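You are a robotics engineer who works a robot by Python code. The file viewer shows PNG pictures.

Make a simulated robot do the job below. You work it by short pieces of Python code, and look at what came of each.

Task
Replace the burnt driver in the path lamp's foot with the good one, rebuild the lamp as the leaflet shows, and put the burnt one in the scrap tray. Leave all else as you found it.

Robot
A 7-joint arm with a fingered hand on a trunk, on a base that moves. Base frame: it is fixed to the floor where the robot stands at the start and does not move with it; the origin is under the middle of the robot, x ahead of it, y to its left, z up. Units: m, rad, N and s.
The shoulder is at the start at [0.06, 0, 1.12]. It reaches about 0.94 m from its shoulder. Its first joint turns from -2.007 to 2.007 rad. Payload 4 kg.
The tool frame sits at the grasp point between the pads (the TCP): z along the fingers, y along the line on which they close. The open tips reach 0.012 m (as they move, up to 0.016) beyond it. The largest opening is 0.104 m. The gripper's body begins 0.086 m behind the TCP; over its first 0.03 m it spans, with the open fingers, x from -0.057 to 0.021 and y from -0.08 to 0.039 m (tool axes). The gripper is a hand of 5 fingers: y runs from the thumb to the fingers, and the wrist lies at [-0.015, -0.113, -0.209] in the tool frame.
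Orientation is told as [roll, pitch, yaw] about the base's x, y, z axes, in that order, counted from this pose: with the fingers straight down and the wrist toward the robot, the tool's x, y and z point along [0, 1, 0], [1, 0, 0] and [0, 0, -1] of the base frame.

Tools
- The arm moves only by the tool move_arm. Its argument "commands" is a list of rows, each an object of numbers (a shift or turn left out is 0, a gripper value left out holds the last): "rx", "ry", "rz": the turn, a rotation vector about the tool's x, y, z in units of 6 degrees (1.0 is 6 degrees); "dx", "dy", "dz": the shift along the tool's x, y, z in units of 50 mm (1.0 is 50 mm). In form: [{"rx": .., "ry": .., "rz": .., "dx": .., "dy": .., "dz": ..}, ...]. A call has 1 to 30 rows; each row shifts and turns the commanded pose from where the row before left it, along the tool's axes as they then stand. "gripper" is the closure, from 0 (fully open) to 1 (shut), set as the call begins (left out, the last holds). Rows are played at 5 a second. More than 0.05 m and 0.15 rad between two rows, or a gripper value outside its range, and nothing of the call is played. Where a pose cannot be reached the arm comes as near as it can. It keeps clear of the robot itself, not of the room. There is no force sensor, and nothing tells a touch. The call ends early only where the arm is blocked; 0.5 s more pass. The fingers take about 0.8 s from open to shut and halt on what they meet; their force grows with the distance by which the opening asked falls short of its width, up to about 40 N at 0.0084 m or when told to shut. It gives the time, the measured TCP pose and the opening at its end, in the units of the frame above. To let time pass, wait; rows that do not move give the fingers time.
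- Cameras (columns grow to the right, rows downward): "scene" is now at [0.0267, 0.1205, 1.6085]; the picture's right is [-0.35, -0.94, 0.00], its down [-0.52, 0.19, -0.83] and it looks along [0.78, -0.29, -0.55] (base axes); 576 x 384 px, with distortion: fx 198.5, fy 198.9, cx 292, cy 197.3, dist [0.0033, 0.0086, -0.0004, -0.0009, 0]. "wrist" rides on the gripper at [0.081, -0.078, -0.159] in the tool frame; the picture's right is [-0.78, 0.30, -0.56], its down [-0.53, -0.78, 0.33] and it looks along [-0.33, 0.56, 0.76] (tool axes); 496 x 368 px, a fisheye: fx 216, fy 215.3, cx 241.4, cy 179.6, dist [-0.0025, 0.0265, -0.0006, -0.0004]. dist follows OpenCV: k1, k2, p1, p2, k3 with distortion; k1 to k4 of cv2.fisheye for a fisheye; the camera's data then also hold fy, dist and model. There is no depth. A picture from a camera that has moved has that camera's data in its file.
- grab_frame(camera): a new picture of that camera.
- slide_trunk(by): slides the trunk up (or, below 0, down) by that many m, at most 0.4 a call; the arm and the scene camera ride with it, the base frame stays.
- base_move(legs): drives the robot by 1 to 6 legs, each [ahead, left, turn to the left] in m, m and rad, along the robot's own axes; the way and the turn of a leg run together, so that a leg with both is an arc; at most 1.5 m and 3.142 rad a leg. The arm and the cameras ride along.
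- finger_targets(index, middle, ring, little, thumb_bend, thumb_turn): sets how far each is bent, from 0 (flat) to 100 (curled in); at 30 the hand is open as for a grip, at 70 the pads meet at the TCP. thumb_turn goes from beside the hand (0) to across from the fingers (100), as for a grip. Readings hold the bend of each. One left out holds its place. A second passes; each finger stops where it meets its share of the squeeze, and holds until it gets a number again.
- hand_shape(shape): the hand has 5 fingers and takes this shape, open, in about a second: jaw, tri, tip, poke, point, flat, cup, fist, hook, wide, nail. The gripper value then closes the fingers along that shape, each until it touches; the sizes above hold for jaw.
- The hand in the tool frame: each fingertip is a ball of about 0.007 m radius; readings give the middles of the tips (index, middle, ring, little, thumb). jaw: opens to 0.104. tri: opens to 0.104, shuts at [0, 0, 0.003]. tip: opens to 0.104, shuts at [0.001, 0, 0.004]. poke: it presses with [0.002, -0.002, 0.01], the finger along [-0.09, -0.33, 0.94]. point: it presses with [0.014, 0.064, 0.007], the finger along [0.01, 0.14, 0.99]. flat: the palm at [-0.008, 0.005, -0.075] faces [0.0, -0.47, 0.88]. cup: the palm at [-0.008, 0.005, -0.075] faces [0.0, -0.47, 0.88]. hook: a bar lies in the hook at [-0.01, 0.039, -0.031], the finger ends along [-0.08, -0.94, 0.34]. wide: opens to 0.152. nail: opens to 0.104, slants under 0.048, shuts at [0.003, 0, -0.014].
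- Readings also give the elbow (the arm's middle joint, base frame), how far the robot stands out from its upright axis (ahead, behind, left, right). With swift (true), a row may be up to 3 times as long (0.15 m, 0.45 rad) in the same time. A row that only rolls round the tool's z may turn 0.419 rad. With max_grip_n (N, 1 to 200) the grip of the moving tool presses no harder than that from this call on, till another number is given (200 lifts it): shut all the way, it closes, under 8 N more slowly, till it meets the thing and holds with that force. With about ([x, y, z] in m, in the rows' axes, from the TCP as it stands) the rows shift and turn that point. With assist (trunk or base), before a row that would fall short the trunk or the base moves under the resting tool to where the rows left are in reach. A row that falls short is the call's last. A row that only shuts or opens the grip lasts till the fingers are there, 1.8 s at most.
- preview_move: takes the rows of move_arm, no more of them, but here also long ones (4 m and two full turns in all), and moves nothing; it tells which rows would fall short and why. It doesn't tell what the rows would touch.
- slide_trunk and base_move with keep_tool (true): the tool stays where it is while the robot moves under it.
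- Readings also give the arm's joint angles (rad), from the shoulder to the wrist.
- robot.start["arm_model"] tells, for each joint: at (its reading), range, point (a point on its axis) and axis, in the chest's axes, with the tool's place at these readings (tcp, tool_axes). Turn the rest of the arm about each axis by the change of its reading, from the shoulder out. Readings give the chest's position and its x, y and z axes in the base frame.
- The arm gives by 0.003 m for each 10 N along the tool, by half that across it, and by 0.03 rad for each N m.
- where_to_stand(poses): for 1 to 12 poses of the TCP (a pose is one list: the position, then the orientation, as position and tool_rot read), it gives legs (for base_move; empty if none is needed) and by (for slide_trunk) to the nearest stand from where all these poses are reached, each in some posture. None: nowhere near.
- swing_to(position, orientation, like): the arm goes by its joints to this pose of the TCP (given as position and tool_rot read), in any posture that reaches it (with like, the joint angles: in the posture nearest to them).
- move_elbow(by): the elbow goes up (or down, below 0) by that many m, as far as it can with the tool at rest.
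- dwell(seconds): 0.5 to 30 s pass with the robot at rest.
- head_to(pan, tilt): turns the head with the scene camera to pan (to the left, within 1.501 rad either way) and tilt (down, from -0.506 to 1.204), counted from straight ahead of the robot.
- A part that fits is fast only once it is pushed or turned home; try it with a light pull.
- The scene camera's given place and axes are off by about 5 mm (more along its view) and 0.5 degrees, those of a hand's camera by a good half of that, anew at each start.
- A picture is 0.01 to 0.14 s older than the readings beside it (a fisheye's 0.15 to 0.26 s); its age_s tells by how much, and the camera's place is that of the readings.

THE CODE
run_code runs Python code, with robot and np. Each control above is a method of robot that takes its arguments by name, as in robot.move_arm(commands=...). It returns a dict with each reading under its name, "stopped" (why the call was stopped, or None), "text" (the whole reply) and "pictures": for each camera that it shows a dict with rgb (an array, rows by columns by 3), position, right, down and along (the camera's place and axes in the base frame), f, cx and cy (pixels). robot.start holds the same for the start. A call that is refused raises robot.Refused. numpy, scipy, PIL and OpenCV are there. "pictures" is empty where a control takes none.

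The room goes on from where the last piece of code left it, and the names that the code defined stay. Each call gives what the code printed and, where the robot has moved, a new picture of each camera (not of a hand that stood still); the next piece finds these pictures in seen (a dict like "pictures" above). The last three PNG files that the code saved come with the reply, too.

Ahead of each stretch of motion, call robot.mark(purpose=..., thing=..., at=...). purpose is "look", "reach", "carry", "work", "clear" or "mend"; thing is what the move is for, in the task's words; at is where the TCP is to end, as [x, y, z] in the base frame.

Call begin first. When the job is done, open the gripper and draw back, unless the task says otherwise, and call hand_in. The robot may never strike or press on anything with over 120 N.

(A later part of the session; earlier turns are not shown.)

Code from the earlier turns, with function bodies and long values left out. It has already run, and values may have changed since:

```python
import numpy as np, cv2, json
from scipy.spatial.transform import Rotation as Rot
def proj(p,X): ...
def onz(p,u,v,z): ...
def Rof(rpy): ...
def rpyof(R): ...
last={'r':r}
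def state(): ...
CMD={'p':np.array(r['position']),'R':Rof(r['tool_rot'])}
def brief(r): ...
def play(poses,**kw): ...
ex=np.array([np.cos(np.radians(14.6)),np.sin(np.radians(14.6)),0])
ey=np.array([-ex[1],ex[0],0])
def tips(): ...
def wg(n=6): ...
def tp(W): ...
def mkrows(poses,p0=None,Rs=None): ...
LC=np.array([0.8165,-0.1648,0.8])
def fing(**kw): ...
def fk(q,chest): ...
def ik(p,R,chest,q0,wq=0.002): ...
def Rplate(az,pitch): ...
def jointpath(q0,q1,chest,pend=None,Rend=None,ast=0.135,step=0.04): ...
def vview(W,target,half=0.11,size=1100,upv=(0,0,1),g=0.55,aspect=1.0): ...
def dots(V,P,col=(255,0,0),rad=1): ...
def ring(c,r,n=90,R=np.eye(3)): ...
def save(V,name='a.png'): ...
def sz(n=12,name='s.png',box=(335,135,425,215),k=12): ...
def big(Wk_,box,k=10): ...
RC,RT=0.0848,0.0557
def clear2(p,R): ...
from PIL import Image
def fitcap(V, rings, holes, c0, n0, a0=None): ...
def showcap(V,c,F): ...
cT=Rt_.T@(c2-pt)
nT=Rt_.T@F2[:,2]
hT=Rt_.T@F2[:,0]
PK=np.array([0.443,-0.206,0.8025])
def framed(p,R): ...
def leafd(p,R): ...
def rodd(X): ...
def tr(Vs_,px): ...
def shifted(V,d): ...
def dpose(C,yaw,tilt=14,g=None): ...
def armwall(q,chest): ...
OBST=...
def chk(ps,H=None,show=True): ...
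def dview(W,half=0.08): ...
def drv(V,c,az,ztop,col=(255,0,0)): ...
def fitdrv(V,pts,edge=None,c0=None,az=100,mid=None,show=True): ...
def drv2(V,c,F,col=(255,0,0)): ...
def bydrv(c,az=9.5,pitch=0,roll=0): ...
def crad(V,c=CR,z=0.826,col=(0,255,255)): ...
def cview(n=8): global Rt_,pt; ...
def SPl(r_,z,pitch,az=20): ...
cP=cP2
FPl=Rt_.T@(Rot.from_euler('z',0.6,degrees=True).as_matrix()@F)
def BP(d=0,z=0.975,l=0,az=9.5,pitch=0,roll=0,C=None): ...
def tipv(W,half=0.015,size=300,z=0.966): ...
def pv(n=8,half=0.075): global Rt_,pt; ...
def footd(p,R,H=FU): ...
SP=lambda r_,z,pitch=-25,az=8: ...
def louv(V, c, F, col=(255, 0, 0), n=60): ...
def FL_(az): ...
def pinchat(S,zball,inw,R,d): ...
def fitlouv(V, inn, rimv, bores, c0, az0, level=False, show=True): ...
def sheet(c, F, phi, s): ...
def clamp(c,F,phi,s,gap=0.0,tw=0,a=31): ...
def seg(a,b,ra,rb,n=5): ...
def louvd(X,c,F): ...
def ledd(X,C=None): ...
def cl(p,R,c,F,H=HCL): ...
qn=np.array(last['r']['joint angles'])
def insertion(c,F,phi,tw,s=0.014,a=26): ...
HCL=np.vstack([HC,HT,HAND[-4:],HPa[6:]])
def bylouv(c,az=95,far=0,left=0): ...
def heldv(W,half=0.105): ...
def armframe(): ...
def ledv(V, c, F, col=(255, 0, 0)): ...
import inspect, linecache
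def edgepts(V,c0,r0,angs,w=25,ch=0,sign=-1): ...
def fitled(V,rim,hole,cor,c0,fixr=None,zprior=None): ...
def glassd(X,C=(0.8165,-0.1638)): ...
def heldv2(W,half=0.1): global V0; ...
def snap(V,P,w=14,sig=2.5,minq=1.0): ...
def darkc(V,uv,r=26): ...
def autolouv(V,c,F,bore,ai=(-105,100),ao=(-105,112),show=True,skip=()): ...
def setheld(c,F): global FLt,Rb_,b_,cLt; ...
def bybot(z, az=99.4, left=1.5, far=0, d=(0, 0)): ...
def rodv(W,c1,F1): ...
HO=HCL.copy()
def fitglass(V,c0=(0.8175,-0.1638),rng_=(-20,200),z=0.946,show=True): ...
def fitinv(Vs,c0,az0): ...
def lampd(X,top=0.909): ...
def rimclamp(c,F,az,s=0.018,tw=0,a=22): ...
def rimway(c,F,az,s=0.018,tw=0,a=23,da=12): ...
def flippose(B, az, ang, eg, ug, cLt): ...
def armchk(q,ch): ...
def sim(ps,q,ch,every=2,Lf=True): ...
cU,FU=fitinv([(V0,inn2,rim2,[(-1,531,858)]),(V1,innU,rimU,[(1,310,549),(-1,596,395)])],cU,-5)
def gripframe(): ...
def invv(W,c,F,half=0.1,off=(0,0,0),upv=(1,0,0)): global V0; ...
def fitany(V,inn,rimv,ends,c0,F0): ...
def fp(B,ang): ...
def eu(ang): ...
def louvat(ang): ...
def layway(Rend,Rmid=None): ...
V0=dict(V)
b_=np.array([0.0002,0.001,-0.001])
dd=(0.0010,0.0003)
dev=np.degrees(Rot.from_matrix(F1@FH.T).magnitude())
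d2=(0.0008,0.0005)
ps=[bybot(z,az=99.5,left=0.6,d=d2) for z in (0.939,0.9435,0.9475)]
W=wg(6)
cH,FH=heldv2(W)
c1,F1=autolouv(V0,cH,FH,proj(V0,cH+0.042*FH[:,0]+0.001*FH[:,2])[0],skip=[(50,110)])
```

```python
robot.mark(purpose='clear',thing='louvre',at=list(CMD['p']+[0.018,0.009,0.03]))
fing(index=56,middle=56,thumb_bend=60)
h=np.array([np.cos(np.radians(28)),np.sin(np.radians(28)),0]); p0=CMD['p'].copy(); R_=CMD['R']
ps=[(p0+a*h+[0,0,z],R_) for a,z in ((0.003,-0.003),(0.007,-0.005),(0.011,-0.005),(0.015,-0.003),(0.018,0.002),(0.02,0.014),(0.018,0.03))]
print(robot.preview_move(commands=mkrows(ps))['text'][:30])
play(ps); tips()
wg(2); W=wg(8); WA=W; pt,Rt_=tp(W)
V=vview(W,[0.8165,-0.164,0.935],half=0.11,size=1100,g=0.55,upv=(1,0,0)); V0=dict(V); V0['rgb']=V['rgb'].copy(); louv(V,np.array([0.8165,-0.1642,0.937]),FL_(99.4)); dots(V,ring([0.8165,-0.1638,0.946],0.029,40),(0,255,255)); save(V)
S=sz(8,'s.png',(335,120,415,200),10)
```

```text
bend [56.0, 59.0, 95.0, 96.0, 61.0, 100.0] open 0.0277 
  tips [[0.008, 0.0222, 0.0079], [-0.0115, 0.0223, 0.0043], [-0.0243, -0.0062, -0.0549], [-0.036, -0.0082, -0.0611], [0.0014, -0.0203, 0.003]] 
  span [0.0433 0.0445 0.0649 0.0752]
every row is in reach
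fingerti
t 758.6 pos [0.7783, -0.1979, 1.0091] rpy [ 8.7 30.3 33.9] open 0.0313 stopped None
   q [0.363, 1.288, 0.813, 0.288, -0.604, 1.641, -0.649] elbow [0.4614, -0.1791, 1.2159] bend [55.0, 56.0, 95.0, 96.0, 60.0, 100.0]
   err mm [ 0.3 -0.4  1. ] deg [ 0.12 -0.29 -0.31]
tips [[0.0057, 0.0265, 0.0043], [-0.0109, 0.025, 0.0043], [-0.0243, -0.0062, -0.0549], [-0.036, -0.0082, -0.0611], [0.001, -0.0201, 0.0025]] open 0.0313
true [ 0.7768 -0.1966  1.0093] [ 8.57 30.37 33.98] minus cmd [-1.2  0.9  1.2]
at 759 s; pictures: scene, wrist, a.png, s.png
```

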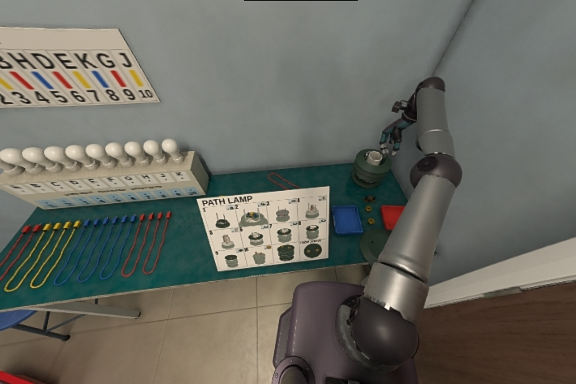

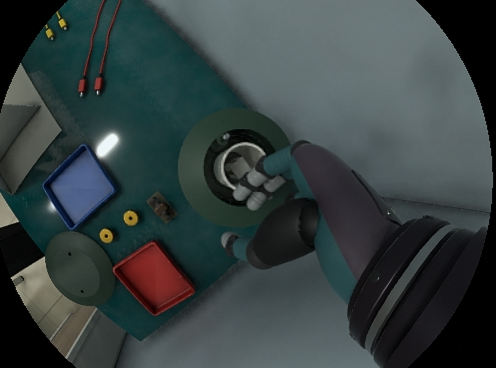

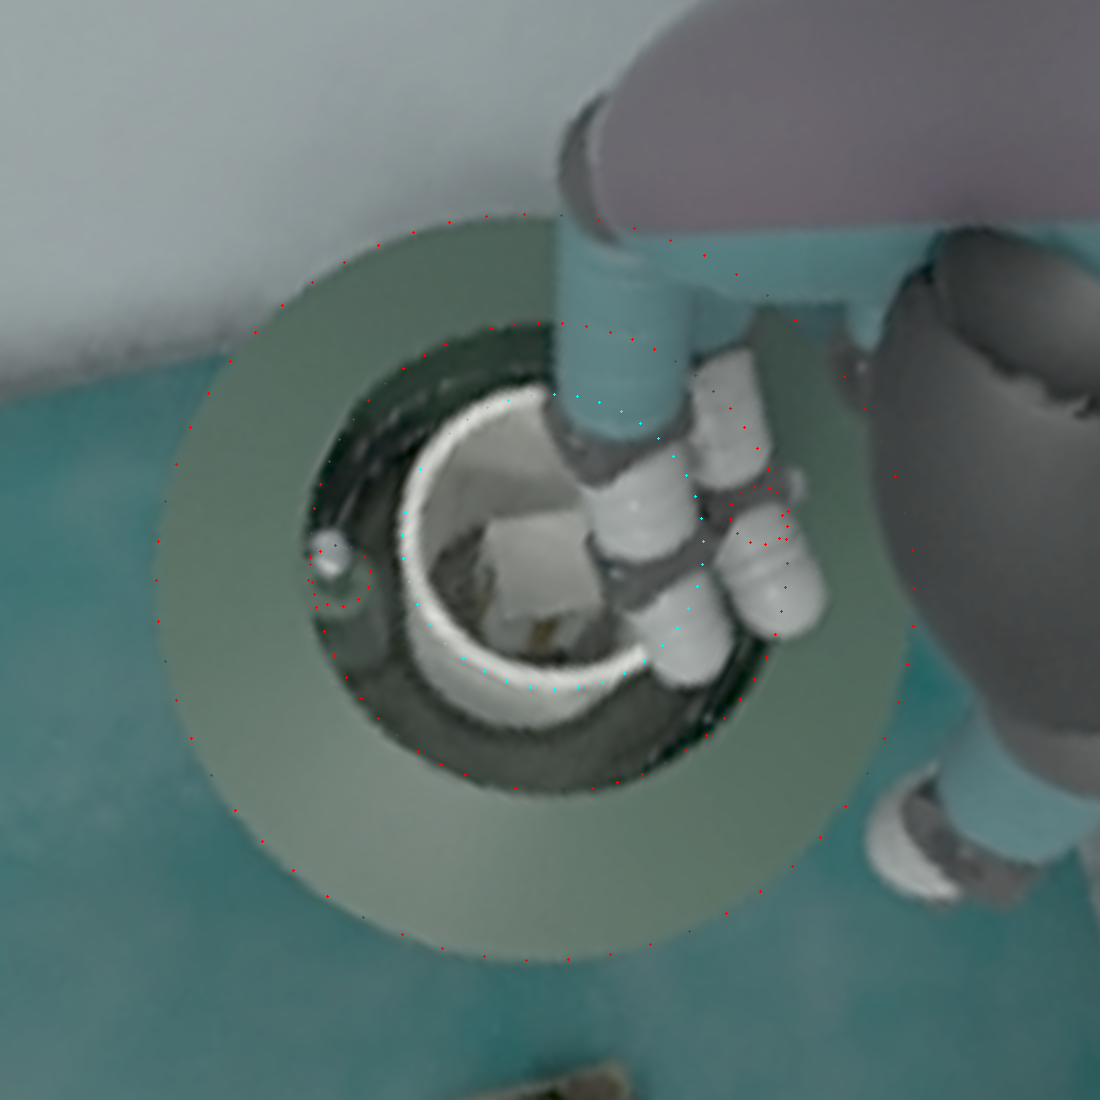

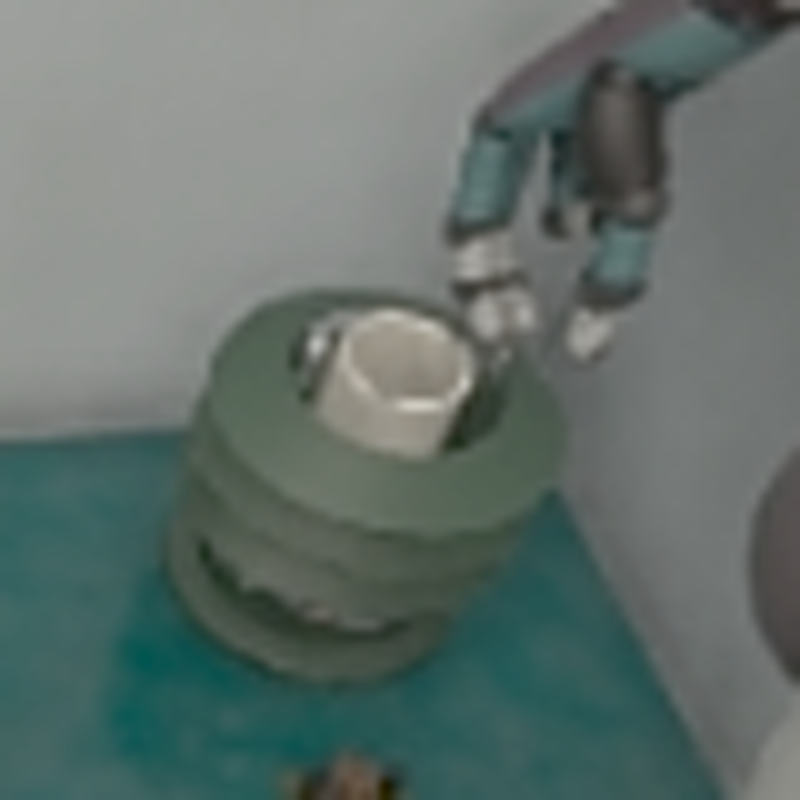

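```python
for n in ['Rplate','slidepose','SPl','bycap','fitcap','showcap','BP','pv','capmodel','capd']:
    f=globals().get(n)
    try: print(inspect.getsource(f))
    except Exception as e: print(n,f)
keys=sorted([k for k in linecache.cache if k.startswith('code')],key=lambda s:int(s[4:]))
import re
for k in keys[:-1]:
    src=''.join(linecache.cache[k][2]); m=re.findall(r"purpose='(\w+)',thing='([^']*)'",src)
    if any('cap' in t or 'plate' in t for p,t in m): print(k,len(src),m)
print(PK)
Vc=vview(W,[0.444,-0.206,0.82],half=0.15,size=1000,g=0.55); save(Vc)
```

```text
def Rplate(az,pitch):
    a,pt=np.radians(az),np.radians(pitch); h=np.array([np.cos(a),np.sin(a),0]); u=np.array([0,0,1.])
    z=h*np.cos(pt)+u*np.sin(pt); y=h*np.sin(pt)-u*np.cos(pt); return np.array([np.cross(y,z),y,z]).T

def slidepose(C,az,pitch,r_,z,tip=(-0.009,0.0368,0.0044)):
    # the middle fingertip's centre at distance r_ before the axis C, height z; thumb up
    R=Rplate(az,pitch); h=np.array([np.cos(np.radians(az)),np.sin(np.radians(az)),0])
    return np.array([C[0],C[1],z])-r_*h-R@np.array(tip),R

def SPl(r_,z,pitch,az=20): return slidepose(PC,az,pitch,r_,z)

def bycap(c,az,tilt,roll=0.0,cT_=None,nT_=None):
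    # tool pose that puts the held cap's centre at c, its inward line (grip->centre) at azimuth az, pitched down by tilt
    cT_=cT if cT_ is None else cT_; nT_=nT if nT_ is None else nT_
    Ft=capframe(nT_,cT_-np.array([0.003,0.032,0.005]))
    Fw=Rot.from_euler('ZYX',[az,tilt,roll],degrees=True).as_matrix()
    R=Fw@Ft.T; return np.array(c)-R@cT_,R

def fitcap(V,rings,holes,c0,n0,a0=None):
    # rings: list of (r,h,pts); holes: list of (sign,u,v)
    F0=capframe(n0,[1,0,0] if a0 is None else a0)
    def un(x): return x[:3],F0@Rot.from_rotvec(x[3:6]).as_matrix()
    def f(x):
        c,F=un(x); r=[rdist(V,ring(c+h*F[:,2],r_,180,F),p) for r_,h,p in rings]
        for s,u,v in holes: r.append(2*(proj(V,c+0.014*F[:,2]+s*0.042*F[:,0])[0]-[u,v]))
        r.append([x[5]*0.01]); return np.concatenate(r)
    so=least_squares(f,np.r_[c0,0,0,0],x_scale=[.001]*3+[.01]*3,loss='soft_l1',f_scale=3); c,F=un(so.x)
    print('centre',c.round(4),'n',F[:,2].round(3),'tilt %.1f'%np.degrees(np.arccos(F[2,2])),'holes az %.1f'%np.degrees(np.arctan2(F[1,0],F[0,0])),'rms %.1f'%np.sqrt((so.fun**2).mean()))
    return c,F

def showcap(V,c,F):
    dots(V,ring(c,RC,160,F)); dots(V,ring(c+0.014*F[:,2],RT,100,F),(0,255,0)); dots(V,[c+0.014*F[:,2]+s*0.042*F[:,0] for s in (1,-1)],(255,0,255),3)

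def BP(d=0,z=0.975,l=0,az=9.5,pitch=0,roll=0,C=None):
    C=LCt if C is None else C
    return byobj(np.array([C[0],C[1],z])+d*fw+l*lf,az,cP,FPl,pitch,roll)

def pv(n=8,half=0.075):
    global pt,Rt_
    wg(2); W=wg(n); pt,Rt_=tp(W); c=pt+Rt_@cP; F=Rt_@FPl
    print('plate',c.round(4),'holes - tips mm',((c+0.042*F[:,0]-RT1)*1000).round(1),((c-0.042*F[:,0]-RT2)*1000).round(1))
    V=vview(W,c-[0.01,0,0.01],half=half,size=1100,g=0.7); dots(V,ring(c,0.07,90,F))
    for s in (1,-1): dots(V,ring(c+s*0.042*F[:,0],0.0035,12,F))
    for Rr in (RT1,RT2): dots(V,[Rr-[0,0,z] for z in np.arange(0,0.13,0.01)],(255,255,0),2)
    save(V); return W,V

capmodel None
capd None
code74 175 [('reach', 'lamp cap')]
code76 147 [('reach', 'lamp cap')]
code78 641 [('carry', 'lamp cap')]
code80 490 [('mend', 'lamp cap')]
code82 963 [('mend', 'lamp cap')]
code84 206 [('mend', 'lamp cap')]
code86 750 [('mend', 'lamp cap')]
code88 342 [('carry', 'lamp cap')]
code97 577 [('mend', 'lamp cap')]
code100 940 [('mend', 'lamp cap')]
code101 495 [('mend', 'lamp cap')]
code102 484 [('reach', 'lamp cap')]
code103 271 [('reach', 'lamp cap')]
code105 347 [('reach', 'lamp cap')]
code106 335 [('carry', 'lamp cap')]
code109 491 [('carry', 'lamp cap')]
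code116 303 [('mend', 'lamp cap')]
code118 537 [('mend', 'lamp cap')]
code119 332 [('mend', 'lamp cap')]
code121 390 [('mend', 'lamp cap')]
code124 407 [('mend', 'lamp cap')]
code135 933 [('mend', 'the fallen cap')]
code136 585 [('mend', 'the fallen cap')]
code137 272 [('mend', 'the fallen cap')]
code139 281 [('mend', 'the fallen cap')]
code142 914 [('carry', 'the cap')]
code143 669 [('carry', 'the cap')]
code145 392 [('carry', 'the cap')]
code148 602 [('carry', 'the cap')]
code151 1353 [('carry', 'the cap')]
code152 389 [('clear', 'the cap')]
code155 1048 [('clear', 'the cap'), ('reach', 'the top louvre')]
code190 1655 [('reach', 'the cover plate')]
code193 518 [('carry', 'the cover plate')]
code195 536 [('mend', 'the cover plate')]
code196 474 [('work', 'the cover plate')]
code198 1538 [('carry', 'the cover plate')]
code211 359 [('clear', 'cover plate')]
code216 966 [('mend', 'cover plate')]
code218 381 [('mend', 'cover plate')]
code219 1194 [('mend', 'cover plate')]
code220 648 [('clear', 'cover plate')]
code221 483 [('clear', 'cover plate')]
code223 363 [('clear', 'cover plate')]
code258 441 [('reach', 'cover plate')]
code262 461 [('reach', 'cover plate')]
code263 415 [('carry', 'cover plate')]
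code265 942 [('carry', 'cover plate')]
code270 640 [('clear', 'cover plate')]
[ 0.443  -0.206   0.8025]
at 759 s; pictures: a.png
```

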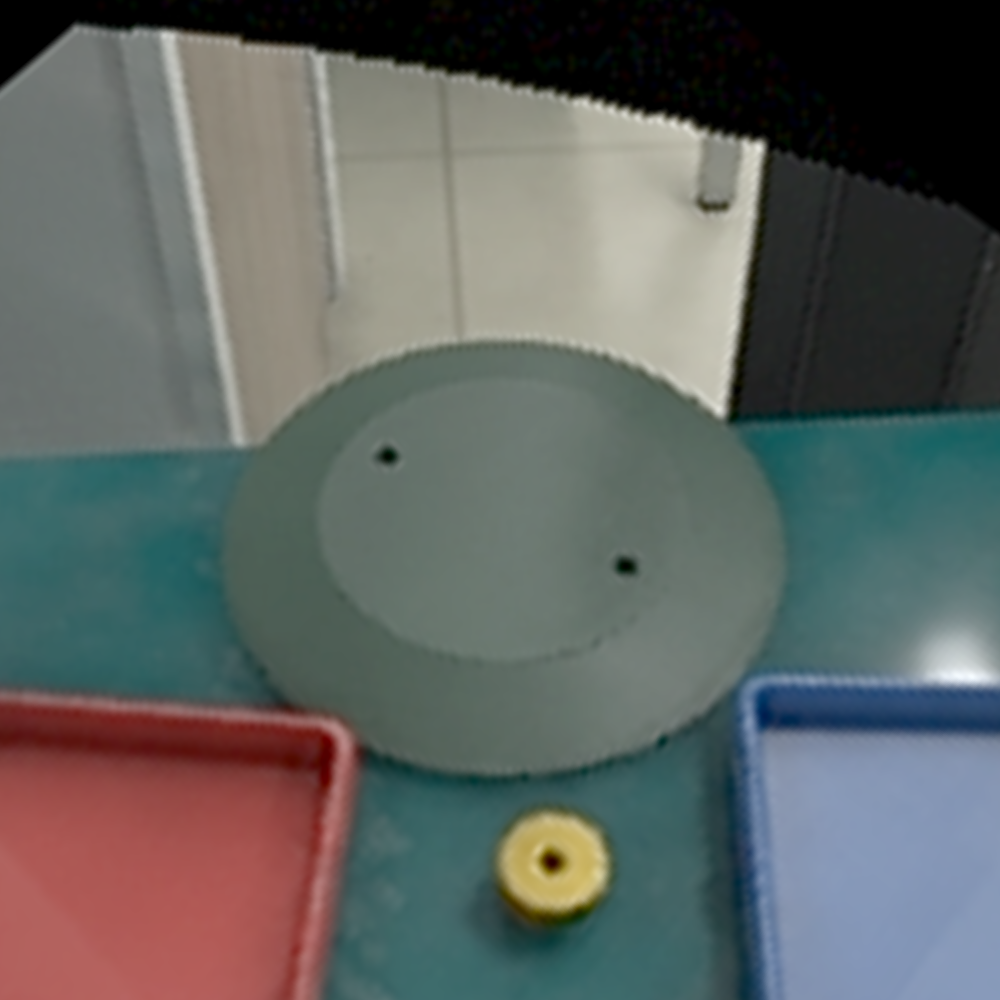

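```python
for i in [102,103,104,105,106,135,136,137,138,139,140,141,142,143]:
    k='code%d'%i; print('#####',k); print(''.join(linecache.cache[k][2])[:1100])
print('cT',cT,nT,hT); print('cP',cP,FPl); print('FU',FU if np.shape(FU)!=(3,3) else 'overwritten')
print(last['r'].keys()); print(last['r']['text'][:1500])
```

```text
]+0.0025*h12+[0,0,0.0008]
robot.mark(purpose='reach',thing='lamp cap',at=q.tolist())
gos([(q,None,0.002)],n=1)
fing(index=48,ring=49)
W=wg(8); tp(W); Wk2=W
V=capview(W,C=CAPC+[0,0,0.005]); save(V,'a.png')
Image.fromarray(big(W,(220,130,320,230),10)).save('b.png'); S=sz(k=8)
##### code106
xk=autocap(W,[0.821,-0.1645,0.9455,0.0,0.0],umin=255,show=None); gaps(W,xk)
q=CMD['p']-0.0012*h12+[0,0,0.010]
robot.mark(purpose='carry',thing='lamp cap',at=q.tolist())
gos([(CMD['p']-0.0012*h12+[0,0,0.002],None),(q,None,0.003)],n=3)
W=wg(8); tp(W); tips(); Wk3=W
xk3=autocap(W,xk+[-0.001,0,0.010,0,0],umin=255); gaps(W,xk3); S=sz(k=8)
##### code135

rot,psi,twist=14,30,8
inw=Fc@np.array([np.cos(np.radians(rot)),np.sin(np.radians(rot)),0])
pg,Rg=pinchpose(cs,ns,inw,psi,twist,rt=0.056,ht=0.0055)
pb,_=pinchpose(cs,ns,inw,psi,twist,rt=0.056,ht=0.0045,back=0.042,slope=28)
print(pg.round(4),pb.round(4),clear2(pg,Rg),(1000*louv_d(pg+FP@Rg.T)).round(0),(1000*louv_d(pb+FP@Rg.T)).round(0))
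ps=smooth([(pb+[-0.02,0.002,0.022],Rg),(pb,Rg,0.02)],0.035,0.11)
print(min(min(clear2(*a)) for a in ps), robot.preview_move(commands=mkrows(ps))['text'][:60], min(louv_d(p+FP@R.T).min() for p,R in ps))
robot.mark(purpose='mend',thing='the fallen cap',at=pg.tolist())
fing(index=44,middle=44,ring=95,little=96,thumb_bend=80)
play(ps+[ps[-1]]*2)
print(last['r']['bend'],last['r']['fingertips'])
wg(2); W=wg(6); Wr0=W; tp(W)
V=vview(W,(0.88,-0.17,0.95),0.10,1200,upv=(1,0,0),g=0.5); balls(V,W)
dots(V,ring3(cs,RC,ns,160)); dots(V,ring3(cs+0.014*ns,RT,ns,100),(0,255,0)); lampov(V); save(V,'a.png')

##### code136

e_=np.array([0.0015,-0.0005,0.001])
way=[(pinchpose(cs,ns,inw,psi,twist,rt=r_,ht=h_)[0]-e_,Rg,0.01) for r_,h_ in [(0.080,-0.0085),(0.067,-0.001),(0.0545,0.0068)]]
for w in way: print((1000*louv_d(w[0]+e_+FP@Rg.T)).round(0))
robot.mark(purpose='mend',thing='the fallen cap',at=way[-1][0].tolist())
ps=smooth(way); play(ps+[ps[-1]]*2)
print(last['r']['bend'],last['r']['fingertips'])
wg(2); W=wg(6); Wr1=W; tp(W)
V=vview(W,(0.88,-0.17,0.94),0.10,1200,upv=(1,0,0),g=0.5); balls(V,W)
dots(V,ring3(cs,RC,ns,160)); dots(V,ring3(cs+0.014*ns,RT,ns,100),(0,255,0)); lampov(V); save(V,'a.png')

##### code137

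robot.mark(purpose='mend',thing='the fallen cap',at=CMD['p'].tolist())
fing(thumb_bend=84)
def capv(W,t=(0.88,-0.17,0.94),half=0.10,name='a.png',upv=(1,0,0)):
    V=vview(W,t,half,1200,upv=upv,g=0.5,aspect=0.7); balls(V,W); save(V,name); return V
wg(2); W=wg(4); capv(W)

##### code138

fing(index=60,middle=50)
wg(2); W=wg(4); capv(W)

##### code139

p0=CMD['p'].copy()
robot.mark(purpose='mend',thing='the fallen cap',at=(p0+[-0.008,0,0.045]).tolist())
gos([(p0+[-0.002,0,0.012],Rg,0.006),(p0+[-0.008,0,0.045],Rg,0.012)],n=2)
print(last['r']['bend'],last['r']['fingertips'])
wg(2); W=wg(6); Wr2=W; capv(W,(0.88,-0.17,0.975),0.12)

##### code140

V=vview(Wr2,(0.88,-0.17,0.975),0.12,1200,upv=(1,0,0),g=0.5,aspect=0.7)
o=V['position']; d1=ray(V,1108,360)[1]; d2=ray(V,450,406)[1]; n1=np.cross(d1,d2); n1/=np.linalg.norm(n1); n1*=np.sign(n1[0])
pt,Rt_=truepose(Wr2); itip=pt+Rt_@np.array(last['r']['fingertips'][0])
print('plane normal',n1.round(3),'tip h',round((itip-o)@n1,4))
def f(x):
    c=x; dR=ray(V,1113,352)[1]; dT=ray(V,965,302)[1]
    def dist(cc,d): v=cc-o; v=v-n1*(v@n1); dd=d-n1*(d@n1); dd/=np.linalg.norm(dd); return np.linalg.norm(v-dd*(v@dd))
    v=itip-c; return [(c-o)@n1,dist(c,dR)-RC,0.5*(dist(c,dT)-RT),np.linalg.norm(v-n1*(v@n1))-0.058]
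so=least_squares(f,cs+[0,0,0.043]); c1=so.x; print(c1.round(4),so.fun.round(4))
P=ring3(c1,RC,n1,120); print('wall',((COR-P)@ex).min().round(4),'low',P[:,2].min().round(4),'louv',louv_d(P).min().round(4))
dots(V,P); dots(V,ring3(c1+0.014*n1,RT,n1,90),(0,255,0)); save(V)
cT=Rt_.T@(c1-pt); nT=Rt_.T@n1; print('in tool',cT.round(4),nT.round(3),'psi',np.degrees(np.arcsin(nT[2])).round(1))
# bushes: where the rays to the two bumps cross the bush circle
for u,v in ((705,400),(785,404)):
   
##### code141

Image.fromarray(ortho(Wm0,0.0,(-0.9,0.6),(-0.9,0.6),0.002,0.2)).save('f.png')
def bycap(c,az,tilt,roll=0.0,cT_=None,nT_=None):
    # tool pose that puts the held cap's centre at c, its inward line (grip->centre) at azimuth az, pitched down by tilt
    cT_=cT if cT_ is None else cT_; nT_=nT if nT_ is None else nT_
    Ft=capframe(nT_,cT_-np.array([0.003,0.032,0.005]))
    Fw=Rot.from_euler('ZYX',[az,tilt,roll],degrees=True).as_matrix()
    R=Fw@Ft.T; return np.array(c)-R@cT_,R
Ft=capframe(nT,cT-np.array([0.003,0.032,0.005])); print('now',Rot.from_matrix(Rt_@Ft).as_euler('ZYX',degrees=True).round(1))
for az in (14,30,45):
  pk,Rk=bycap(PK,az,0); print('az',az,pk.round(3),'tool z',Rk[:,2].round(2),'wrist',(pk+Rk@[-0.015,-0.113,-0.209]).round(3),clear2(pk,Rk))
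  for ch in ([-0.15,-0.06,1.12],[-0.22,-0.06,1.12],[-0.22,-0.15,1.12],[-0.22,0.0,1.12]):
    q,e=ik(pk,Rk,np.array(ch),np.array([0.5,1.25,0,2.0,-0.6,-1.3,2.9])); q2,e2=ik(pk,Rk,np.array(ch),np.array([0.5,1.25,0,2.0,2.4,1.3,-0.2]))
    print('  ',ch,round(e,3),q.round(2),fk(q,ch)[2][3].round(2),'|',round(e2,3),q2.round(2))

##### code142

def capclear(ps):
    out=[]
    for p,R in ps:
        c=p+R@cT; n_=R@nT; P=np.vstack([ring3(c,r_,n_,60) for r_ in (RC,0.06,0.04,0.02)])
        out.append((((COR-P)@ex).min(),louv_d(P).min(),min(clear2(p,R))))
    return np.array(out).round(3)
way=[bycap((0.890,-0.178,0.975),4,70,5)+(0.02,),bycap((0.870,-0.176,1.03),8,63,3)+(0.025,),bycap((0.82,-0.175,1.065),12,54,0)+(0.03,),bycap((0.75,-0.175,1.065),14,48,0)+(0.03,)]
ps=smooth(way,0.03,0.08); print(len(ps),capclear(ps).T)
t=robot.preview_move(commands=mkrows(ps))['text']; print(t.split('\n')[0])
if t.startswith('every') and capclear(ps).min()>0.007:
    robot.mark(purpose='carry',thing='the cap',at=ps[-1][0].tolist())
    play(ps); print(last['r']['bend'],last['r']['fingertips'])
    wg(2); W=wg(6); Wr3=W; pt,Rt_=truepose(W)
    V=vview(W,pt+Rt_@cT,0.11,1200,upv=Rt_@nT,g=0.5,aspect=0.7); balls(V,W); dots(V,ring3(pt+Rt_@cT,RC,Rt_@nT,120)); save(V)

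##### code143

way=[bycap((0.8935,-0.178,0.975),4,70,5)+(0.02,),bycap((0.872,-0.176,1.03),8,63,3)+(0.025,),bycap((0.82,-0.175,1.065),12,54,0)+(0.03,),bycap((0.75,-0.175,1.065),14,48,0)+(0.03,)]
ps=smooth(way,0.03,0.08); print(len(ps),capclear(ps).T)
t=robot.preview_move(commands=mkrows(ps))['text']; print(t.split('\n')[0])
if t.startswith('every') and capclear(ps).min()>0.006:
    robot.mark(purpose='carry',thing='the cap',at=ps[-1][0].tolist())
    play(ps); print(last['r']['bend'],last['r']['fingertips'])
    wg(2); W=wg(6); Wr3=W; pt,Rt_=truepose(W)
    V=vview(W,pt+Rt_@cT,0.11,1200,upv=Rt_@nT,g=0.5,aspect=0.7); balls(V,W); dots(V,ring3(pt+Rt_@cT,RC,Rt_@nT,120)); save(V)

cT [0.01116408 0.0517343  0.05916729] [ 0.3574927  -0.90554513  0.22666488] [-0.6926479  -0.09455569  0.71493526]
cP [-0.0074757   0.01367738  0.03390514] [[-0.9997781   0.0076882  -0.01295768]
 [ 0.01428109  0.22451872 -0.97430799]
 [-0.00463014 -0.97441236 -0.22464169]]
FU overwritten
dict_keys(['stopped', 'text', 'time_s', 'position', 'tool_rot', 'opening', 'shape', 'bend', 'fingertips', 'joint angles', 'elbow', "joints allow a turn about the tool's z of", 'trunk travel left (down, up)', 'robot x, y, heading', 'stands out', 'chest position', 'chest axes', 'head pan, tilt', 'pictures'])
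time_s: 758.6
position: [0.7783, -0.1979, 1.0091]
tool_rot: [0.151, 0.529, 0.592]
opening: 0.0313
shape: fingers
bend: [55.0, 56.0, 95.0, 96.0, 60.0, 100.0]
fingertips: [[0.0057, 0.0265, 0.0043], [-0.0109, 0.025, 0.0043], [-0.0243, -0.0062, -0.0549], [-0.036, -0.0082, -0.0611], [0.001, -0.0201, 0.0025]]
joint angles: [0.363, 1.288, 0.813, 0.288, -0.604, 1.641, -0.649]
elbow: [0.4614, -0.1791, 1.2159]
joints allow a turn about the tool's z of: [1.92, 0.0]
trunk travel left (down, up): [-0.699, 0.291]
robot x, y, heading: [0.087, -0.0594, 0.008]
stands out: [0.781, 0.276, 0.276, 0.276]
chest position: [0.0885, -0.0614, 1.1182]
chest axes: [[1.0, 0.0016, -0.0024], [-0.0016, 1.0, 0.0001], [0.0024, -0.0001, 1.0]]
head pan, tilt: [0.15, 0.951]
at 759 s; pictures: none, as the robot has not moved
```

```python
rimc=[(222,550),(250,455),(330,385),(420,349),(510,339),(620,356),(720,415),(775,490),(785,560),(760,650),(690,722),(600,765),(500,778),(400,762),(280,700),(235,620)]
topc=[(318,520),(345,445),(410,397),(490,380),(560,385),(345,595),(420,645),(510,660),(590,645),(640,615)]
cC,FC=fitcap(Vc,[(RC,0.0015,rimc),(RT,0.014,topc)],[(1,626,566),(-1,388,456)],PK,np.array([0,0,1.]),[0.37,0.93,0])
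print('ex',cC@ex, 'edge',[ (onz(Vc,u,v,0.80)@ex).round(4) for u,v in [(10,456),(200,448),(760,422),(990,412)]])
print([onz(Vc,u,v,0.8165) for u,v in [(626,566),(388,456)]])
print('nut',onz(Vc,553,861,0.8125))
chB=np.array([0.0885-0.22,-0.0614,1.1182])
def cappose(C,az,pitch,r_,z,lat=0.006,tip=(-0.002,0.034,0.004)):
    # the point between index and middle tips: r_ before the axis, lat to the right of it, height z
    R=Rplate(az,pitch); a=np.radians(az); h=np.array([np.cos(a),np.sin(a),0]); l=np.array([-np.sin(a),np.cos(a),0])
    return np.array([C[0],C[1],z])-r_*h-lat*l-R@np.array(tip),R
for nm,(p,R) in dict(pre=cappose(PK,-10,-12,0.10,0.79),grasp=cappose(PK,-10,0,0.053,0.806),lamp=cappose(LC,21.5,0,0.053,0.975),seat=cappose(LC,21.5,0,0.053,0.947)).items():
    print(nm,p.round(3),'framed',framed(p,R),clear2(p,R))
    for q0 in ([0.5,1.25,0,2.0,-0.6,-1.3,2.9],[0.5,1.25,0,2.0,2.4,1.3,-0.2],[0.5,1.25,0,2.0,-2.4,1.3,-0.2],[0.5,1.25,0,2.0,0.6,-1.3,-2.9]):
        q,e=ik(p,R,chB,np.array(q0)); print('   ',q.round(2),round(e,3),*armchk(q,chB))
print(qn)
```

```text
centre [ 0.448  -0.2039  0.8074] n [ 0.009 -0.014  1.   ] tilt 1.0 holes az 69.5 rms 2.5
ex 0.38213377356098827 edge [np.float64(0.3336), np.float64(0.3332), np.float64(0.331), np.float64(0.3303)]
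[array([ 0.4586, -0.1653,  0.8165]), array([ 0.4304, -0.2443,  0.8165])]
nut [ 0.5551 -0.1692  0.8125]
pre [ 0.346 -0.197  0.824] framed 0.099 (np.float64(0.574), np.float64(0.201))
    [ 0.48  0.94  0.12  2.28 -0.11 -0.76  2.98] 0.0 frame 0.203 wall 0.300 leaf 0.310 [ 0.178 -0.191  1.326]
    [ 0.01  0.98 -0.33  2.28  2.84  0.84  0.36] 0.0 frame 0.243 wall 0.341 leaf 0.310 [ 0.218 -0.065  1.314]
    [ 1.22  1.3   0.83  2.28 -2.84  0.84 -1.22] 0.0 frame 0.196 wall 0.153 leaf 0.310 [ 0.044 -0.378  1.213]
    [ 0.2   0.94 -0.15  2.28 -0.23 -0.8  -2.98] 0.0 frame 0.243 wall 0.341 leaf 0.310 [ 0.205 -0.116  1.325]
grasp [ 0.385 -0.204  0.84 ] framed 0.091 (np.float64(0.526), np.float64(0.193))
    [ 0.49  1.03  0.14  2.2  -0.15 -0.99  2.98] 0.0 frame 0.187 wall 0.286 leaf 0.291 [ 0.192 -0.202  1.3  ]
    [-0.14  1.12 -0.51  2.2   2.84  1.08  0.55] 0.053 frame 0.225 wall 0.324 leaf 0.300 [ 0.239 -0.017  1.272]
    [ 1.82  2.43  1.3   2.2  -2.84  1.08 -2.59] 0.053 frame 0.225 wall 0.288 leaf 0.300 [-0.129 -0.283  0.853]
    [ 0.17  1.03 -0.17  2.2  -0.18 -1.03 -2.98] 0.0 frame 0.236 wall 0.336 leaf 0.291 [ 0.224 -0.112  1.298]
lamp [ 0.766 -0.193  1.009] framed 0.205 (np.float64(0.163), np.float64(0.015))
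    [ 0.52  1.35  0.83  0.61 -0.16  0.6   2.29] 0.0 frame 0.115 wall 0.139 leaf 0.302 [ 0.225 -0.231  1.194]
    [ 0.1   1.33 -0.71  0.62  1.62  0.88  1.83] 0.0 frame 0.196 wall 0.139 leaf 0.256 [ 0.266 -0.095  1.203]
    [ 0.4   1.28  0.35  0.61 -2.66 -0.62 -1.1 ] 0.0 frame 0.141 wall 0.139 leaf 0.295 [ 0.236 -0.192  1.22 ]
    [ 0.66  1.49  1.36  0.89 -1.57  0.47 -2.98] 0.251 frame 0.106 wall 0.198 leaf 0.249 [ 0.205 -0.274  1.146]
seat [ 0.766 -0.193  0.981] framed 0.205 (np.float64(0.163), np.float64(0.015))
    [ 0.52  1.4   0.84  0.61 -0.17  0.57  2.26] 0.0 frame 0.114 wall 0.139 leaf 0.298 [ 0.227 -0.234  1.177]
    [ 0.11  1.37 -0.68  0.61  1.64  0.85  1.79] 0.0 frame 0.196 wall 0.139 leaf 0.251 [ 0.269 -0.098  1.189]
    [ 0.41  1.32  0.38  0.61 -2.66 -0.59 -1.14] 0.0 frame 0.139 wall 0.139 leaf 0.290 [ 0.24  -0.196  1.205]
    [ 0.65  1.52  1.31  0.88 -1.57  0.42 -2.98] 0.247 frame 0.107 wall 0.198 leaf 0.247 [ 0.207 -0.272  1.136]
[-0.012  0.838 -0.112  1.761 -0.878 -0.164  0.84 ]
at 759 s; pictures: none, as the robot has not moved
```

```python
CC=np.array([0.4445,-0.2048,0.8025]); AZC=-12
r=last['r']; qn=np.array(r['joint angles'])
pA,RA=cappose(CC,AZC,-6,0.118,0.835,lat=0.008)
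qT,e=ik(pA,RA,chB,np.array([0.55,0.9,0.2,2.25,-0.11,-0.76,2.9])); print(qT.round(2),e,pA)
sv=(CMD['p'].copy(),CMD['R']); CMD['p']=sv[0]+[-0.22,0,0]
jp=jointpath(qn,qT,chB,pA,RA); CMD['p'],CMD['R']=sv
def capd(X,c=CC):
    r_=np.linalg.norm(X[:,:2]-c[:2],axis=1); return np.hypot(np.maximum(r_-0.085,0),np.maximum(X[:,2]-c[2]-0.014,0))
q=qn
for i,(p,R) in enumerate(jp):
    q,e=ik(p,R,chB,q); X=p+HCL[:,:3]@R.T
    if i%2==0: print(i,p.round(3),q.round(2),*armchk(q,chB),'leaf',leafd(p,R),'frame',framed(p,R),'wall %.3f'%clear2(p,R)[1],'cap %.3f'%(capd(X)-HCL[:,3]).min())
```

```text
[ 0.55  0.86  0.21  2.41 -0.05 -0.92  2.92] 1.3188604667762643e-06 [ 0.32658461 -0.18995972  0.86923186]
0 [ 0.57  -0.18   0.994] [ 0.36  1.28  0.8   0.36 -0.6   1.54 -0.49] frame 0.164 wall 0.171 leaf 0.292 [ 0.242 -0.18   1.217] leaf 0.161 frame 0.244 wall 0.125 cap 0.166
2 [ 0.587 -0.147  0.966] [ 0.39  1.25  0.78  0.55 -0.59  1.33 -0.18] frame 0.167 wall 0.197 leaf 0.267 [ 0.236 -0.187  1.228] leaf 0.128 frame 0.252 wall 0.151 cap 0.153
4 [ 0.596 -0.115  0.938] [ 0.42  1.22  0.75  0.73 -0.56  1.11  0.14] frame 0.167 wall 0.221 leaf 0.238 [ 0.229 -0.194  1.239] leaf 0.108 frame 0.253 wall 0.175 cap 0.141
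6 [ 0.597 -0.09   0.914] [ 0.44  1.19  0.71  0.89 -0.53  0.92  0.42] frame 0.168 wall 0.238 leaf 0.213 [ 0.222 -0.2    1.249] leaf 0.1 frame 0.247 wall 0.192 cap 0.134
8 [ 0.593 -0.071  0.893] [ 0.46  1.15  0.65  1.06 -0.48  0.72  0.7 ] frame 0.171 wall 0.254 leaf 0.195 [ 0.215 -0.202  1.26 ] leaf 0.098 frame 0.236 wall 0.206 cap 0.115
10 [ 0.584 -0.06   0.876] [ 0.46  1.12  0.58  1.21 -0.42  0.54  0.94] frame 0.175 wall 0.266 leaf 0.186 [ 0.209 -0.201  1.272] leaf 0.103 frame 0.221 wall 0.220 cap 0.087
12 [ 0.572 -0.056  0.863] [ 0.46  1.08  0.51  1.35 -0.34  0.36  1.15] frame 0.181 wall 0.277 leaf 0.182 [ 0.204 -0.198  1.284] leaf 0.098 frame 0.205 wall 0.231 cap 0.062
14 [ 0.556 -0.058  0.853] [ 0.46  1.04  0.45  1.49 -0.23  0.19  1.32] frame 0.187 wall 0.286 leaf 0.183 [ 0.199 -0.195  1.295] leaf 0.094 frame 0.19 wall 0.240 cap 0.036
16 [ 0.536 -0.067  0.845] [ 0.48  1.02  0.42  1.63 -0.11  0.03  1.46] frame 0.188 wall 0.289 leaf 0.190 [ 0.192 -0.199  1.303] leaf 0.09 frame 0.176 wall 0.228 cap 0.018
18 [ 0.513 -0.081  0.841] [ 0.53  1.    0.44  1.76  0.   -0.13  1.57] frame 0.182 wall 0.280 leaf 0.202 [ 0.183 -0.211  1.306] leaf 0.088 frame 0.169 wall 0.213 cap -0.000
20 [ 0.485 -0.099  0.84 ] [ 0.62  1.01  0.49  1.89  0.09 -0.28  1.68] frame 0.172 wall 0.262 leaf 0.220 [ 0.169 -0.232  1.306] leaf 0.091 frame 0.143 wall 0.202 cap -0.010
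22 [ 0.453 -0.12   0.842] [ 0.73  1.02  0.56  2.02  0.14 -0.44  1.8 ] frame 0.164 wall 0.240 leaf 0.243 [ 0.151 -0.26   1.301] leaf 0.106 frame 0.106 wall 0.196 cap -0.010
24 [ 0.413 -0.145  0.848] [ 0.86  1.05  0.63  2.16  0.16 -0.61  1.95] frame 0.167 wall 0.216 leaf 0.273 [ 0.125 -0.292  1.293] leaf 0.117 frame 0.095 wall 0.197 cap -0.009
26 [ 0.372 -0.168  0.856] [ 0.99  1.08  0.7   2.28  0.16 -0.78  2.09] frame 0.181 wall 0.196 leaf 0.304 [ 0.096 -0.32   1.284] leaf 0.129 frame 0.105 wall 0.207 cap 0.005
28 [ 0.327 -0.19   0.869] [ 1.13  1.11  0.74  2.41  0.15 -0.94  2.24] frame 0.206 wall 0.180 leaf 0.338 [ 0.063 -0.345  1.273] leaf 0.15 frame 0.121 wall 0.223 cap 0.035
at 759 s; pictures: none, as the robot has not moved
```

```python
from scipy.interpolate import PchipInterpolator
n=len(jp); tt=np.arange(1,n+1)/n
Pc=PchipInterpolator([0,0.3,0.6,0.85,1],np.array([CMD['p']+[-0.22,0,0],[0.535,-0.15,0.97],[0.46,-0.13,0.93],[0.36,-0.17,0.905],pA]))
ps=[(Pc(t),R) for t,(p,R) in zip(tt,jp)]
q=qn
for i,(p,R) in enumerate(ps):
    q,e=ik(p,R,chB,q); X=p+HCL[:,:3]@R.T
    if i%2==0: print(i,p.round(3),q.round(2),*armchk(q,chB),'leaf',leafd(p,R),'frame',framed(p,R),'wall %.3f'%clear2(p,R)[1],'cap %.3f'%(capd(X)-HCL[:,3]).min())
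psT=ps
```

```text
0 [ 0.558 -0.191  1.004] [ 0.42  1.23  0.81  0.46 -0.59  1.52 -0.48] frame 0.149 wall 0.164 leaf 0.309 [ 0.229 -0.196  1.236] leaf 0.173 frame 0.228 wall 0.118 cap 0.171
2 [ 0.554 -0.178  0.995] [ 0.51  1.13  0.8   0.73 -0.56  1.3  -0.18] frame 0.136 wall 0.176 leaf 0.307 [ 0.204 -0.217  1.267] leaf 0.16 frame 0.208 wall 0.130 cap 0.163
4 [ 0.549 -0.166  0.986] [ 0.59  1.06  0.78  0.94 -0.51  1.11  0.09] frame 0.128 wall 0.183 leaf 0.300 [ 0.182 -0.231  1.29 ] leaf 0.156 frame 0.185 wall 0.137 cap 0.154
6 [ 0.542 -0.156  0.978] [ 0.65  1.    0.75  1.1  -0.45  0.95  0.33] frame 0.124 wall 0.189 leaf 0.296 [ 0.163 -0.239  1.308] leaf 0.159 frame 0.162 wall 0.143 cap 0.144
8 [ 0.534 -0.149  0.969] [ 0.69  0.94  0.72  1.25 -0.38  0.78  0.55] frame 0.122 wall 0.194 leaf 0.295 [ 0.146 -0.243  1.324] leaf 0.145 frame 0.138 wall 0.146 cap 0.132
10 [ 0.522 -0.143  0.959] [ 0.73  0.89  0.68  1.41 -0.3   0.62  0.76] frame 0.124 wall 0.203 leaf 0.295 [ 0.131 -0.243  1.338] leaf 0.129 frame 0.117 wall 0.156 cap 0.119
12 [ 0.505 -0.137  0.95 ] [ 0.76  0.84  0.64  1.56 -0.21  0.46  0.93] frame 0.129 wall 0.216 leaf 0.297 [ 0.117 -0.241  1.352] leaf 0.116 frame 0.102 wall 0.170 cap 0.107
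14 [ 0.485 -0.132  0.94 ] [ 0.79  0.8   0.61  1.72 -0.1   0.3   1.09] frame 0.138 wall 0.233 leaf 0.300 [ 0.104 -0.239  1.363] leaf 0.108 frame 0.098 wall 0.187 cap 0.095
16 [ 0.464 -0.13   0.932] [0.82 0.77 0.61 1.86 0.02 0.14 1.22] frame 0.152 wall 0.253 leaf 0.303 [ 0.093 -0.239  1.371] leaf 0.105 frame 0.107 wall 0.185 cap 0.085
18 [ 0.44  -0.134  0.924] [ 0.89  0.76  0.65  2.    0.12 -0.02  1.33] frame 0.169 wall 0.269 leaf 0.312 [ 0.079 -0.249  1.372] leaf 0.112 frame 0.108 wall 0.180 cap 0.076
20 [ 0.409 -0.145  0.919] [ 1.02  0.78  0.73  2.14  0.2  -0.18  1.44] frame 0.181 wall 0.253 leaf 0.329 [ 0.058 -0.271  1.367] leaf 0.132 frame 0.078 wall 0.176 cap 0.067
22 [ 0.38  -0.16   0.912] [ 1.15  0.84  0.81  2.26  0.23 -0.34  1.56] frame 0.197 wall 0.232 leaf 0.346 [ 0.035 -0.299  1.352] leaf 0.158 frame 0.074 wall 0.176 cap 0.058
24 [ 0.357 -0.172  0.903] [ 1.23  0.94  0.86  2.34  0.26 -0.54  1.7 ] frame 0.214 wall 0.206 leaf 0.352 [ 0.022 -0.328  1.324] leaf 0.158 frame 0.084 wall 0.186 cap 0.053
26 [ 0.34  -0.181  0.888] [ 1.27  1.09  0.89  2.4   0.26 -0.76  1.84] frame 0.221 wall 0.179 leaf 0.349 [ 0.02  -0.358  1.28 ] leaf 0.154 frame 0.1 wall 0.202 cap 0.045
28 [ 0.327 -0.19   0.869] [ 1.28  1.27  0.88  2.41  0.21 -0.98  1.99] frame 0.222 wall 0.155 leaf 0.338 [ 0.022 -0.382  1.223] leaf 0.15 frame 0.121 wall 0.223 cap 0.035
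at 759 s; pictures: none, as the robot has not moved
```

```python
pS=pA+[0.0,0,0.075]
qT,e=ik(pS,RA,chB,np.array([0.62,0.7,0.3,2.35,-0.05,-0.76,2.8])); print(qT.round(2),e,pS,np.degrees(rpyof(RA)))
mins=[]
for t in np.linspace(0,1,21):
    q=qn+(qT-qn)*t; p,R,_=fk(q,chB); X=p+HCL[:,:3]@R.T; mins.append([leafd(p,R),framed(p,R),clear2(p,R)[1],(capd(X)-HCL[:,3]).min(),(X[:,2]-HCL[:,3]).min(),float(armchk(q,chB)[0].split()[1])])
print(np.min(mins,0).round(3))
robot.mark(purpose='reach',thing='the cap',at=[float(v) for v in cappose(CC,AZC,-3,0.057,0.8045,0.008)[0]])
r=robot.base_move(legs=[[-0.22,0.0,0.0]]); last['r']=r; print(r['stopped'],r['robot x, y, heading'],r['position'],r['chest position'])
CMD['p'],CMD['R']=state()
```

```text
[ 0.67  0.53  0.34  2.49  0.01 -0.66  2.9 ] 1.5872822551115703e-06 [ 0.32658461 -0.18995972  0.94423186] [  0.  84. 168.]
[0.064 0.093 0.109 0.077 0.893 0.158]
None [-0.1302, -0.0625, 0.001] [0.5596, -0.1962, 1.0103] [-0.1292, -0.0609, 1.1189]
at 761 s; pictures: scene, wrist
```

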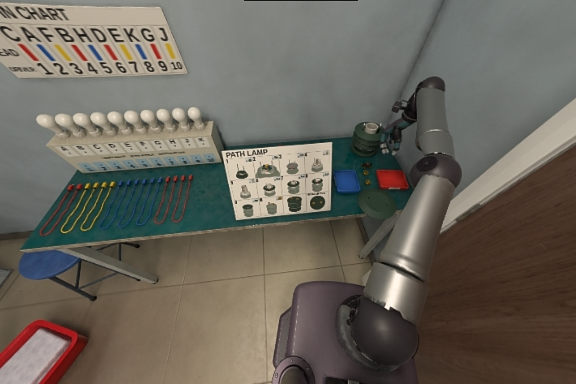

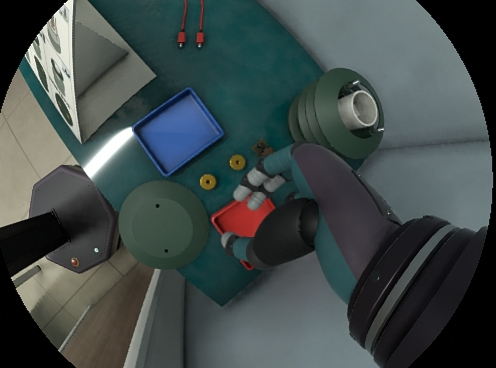

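```python
wg(2); W=wg(8); WC=W; pt,Rt_=tp(W)
Vc=vview(W,[0.444,-0.205,0.81],half=0.13,size=1100,g=0.55,upv=(1,0,0)); V=dict(Vc); V['rgb']=Vc['rgb'].copy()
showcap(V,CC,FL_(70.4)); dots(V,[0.335*ex+s*ey+[0,0,0.8] for s in np.arange(-0.6,0,0.004)],(255,255,0)); save(V)
S=sz(8,'s.png',(330,120,430,260),8)
```

```text
true [ 0.5591 -0.1965  1.009 ] [ 8.54 30.43 34.11] minus cmd [-0.5 -0.3 -1.3]
at 761 s; pictures: a.png, s.png
```

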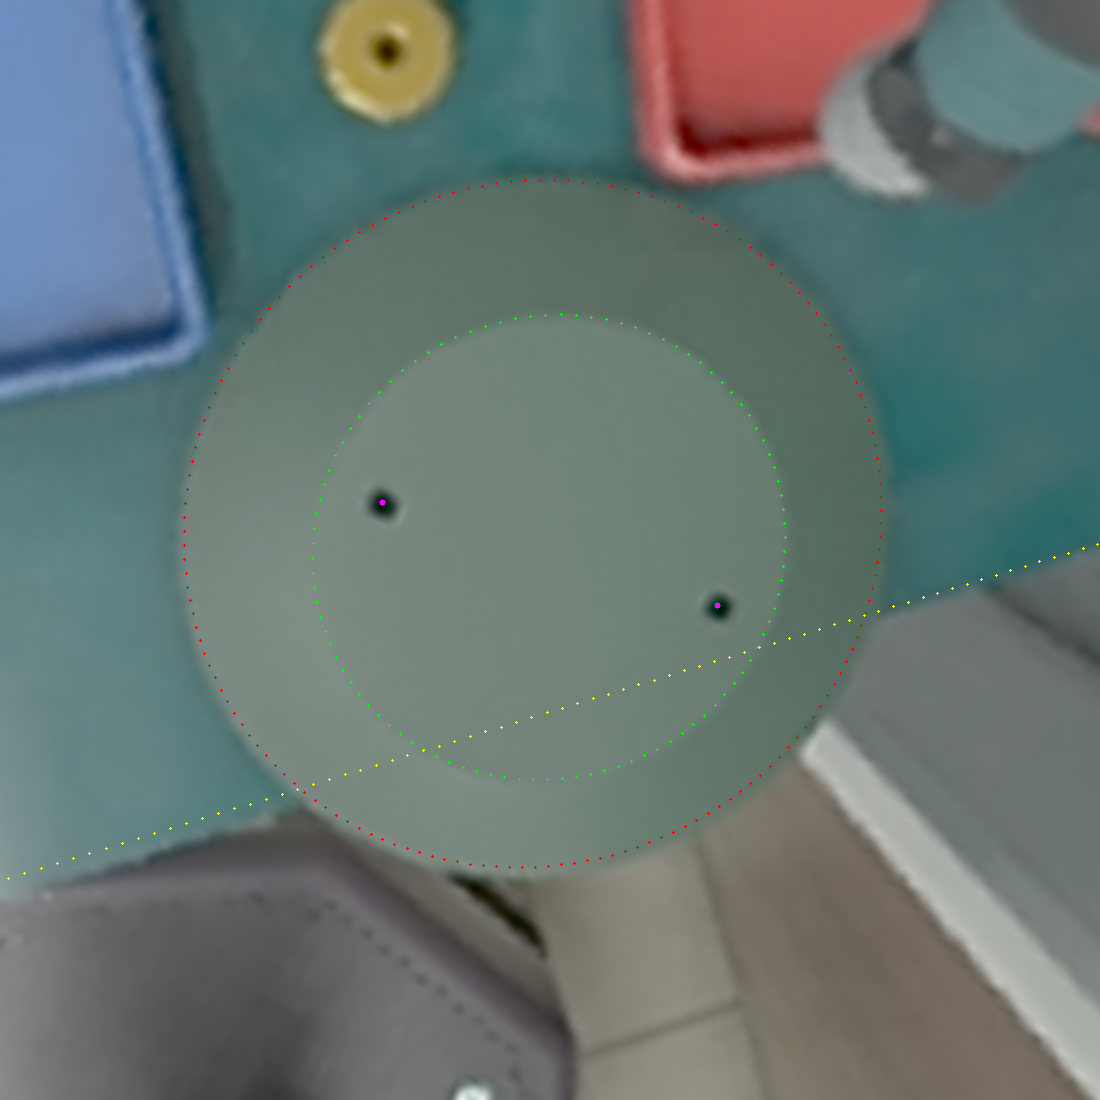

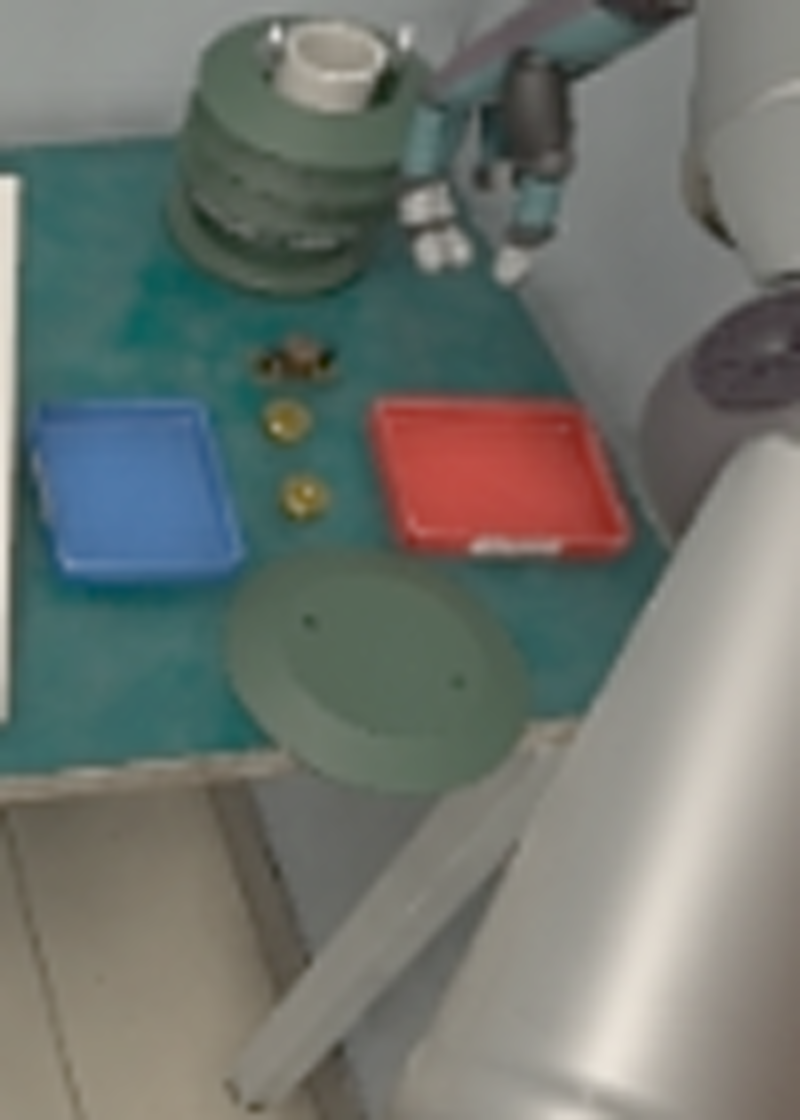

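```python
CC=np.array([0.4440,-0.2050,0.8025]); chB=np.array(last['r']['chest position'])
print(np.abs(Rof(rpyof(RA))-RA).max())
qT,e=ik(pS,RA,chB,np.array([0.67,0.53,0.34,2.45,0.01,-0.66,2.88])); print(qT.round(2))
r=robot.swing_to(position=[float(v) for v in pS],orientation=[float(v) for v in rpyof(RA)],like=[float(v) for v in qT]); last['r']=r; brief(r)
CMD['p'],CMD['R']=pS.copy(),RA.copy(); p_,R_=state(); print(((p_-pS)*1000).round(1),np.degrees(Rot.from_matrix(R_@RA.T).as_rotvec()).round(2)); print(armframe(),r['chest position'])
fing(index=48,middle=48,ring=12,little=12,thumb_bend=92,thumb_turn=100)
wg(2); W=wg(6); pt,Rt_=tp(W)
Image.fromarray(big(W,(200,130,340,270),7)).save('a.png')
```

```text
3.191891195797325e-16
[ 0.68  0.54  0.35  2.49  0.   -0.66  2.9 ]
t 765.3 pos [0.3261, -0.1895, 0.9443] rpy [ -0.2  84.2 167.9] open 0.0312 stopped None
   q [0.705, 0.538, 0.375, 2.491, 0.012, -0.665, 2.882] elbow [0.0665, -0.1774, 1.42] bend [56.0, 56.0, 95.0, 96.0, 60.0, 100.0]
[-0.5  0.5  0.1] [-0.02 -0.17  0.1 ]
(np.float64(0.272), np.float64(0.342)) [-0.1314, -0.0613, 1.1186]
bend [48.0, 48.0, 68.0, 70.0, 100.0, 72.0] open 0.0107 
  tips [[0.0059, 0.036, 0.004], [-0.0119, 0.0356, 0.0043], [-0.0268, 0.0208, -0.0163], [-0.0423, 0.0178, -0.0262], [0.0121, 0.0261, -0.0198]] 
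  span [0.0265 0.0353 0.0394 0.0554]
true [ 0.3269 -0.1915  0.9454] [  0.63  84.09 168.46] minus cmd [ 0.3 -1.5  1.2]
at 768 s; pictures: scene, wrist, a.png
```

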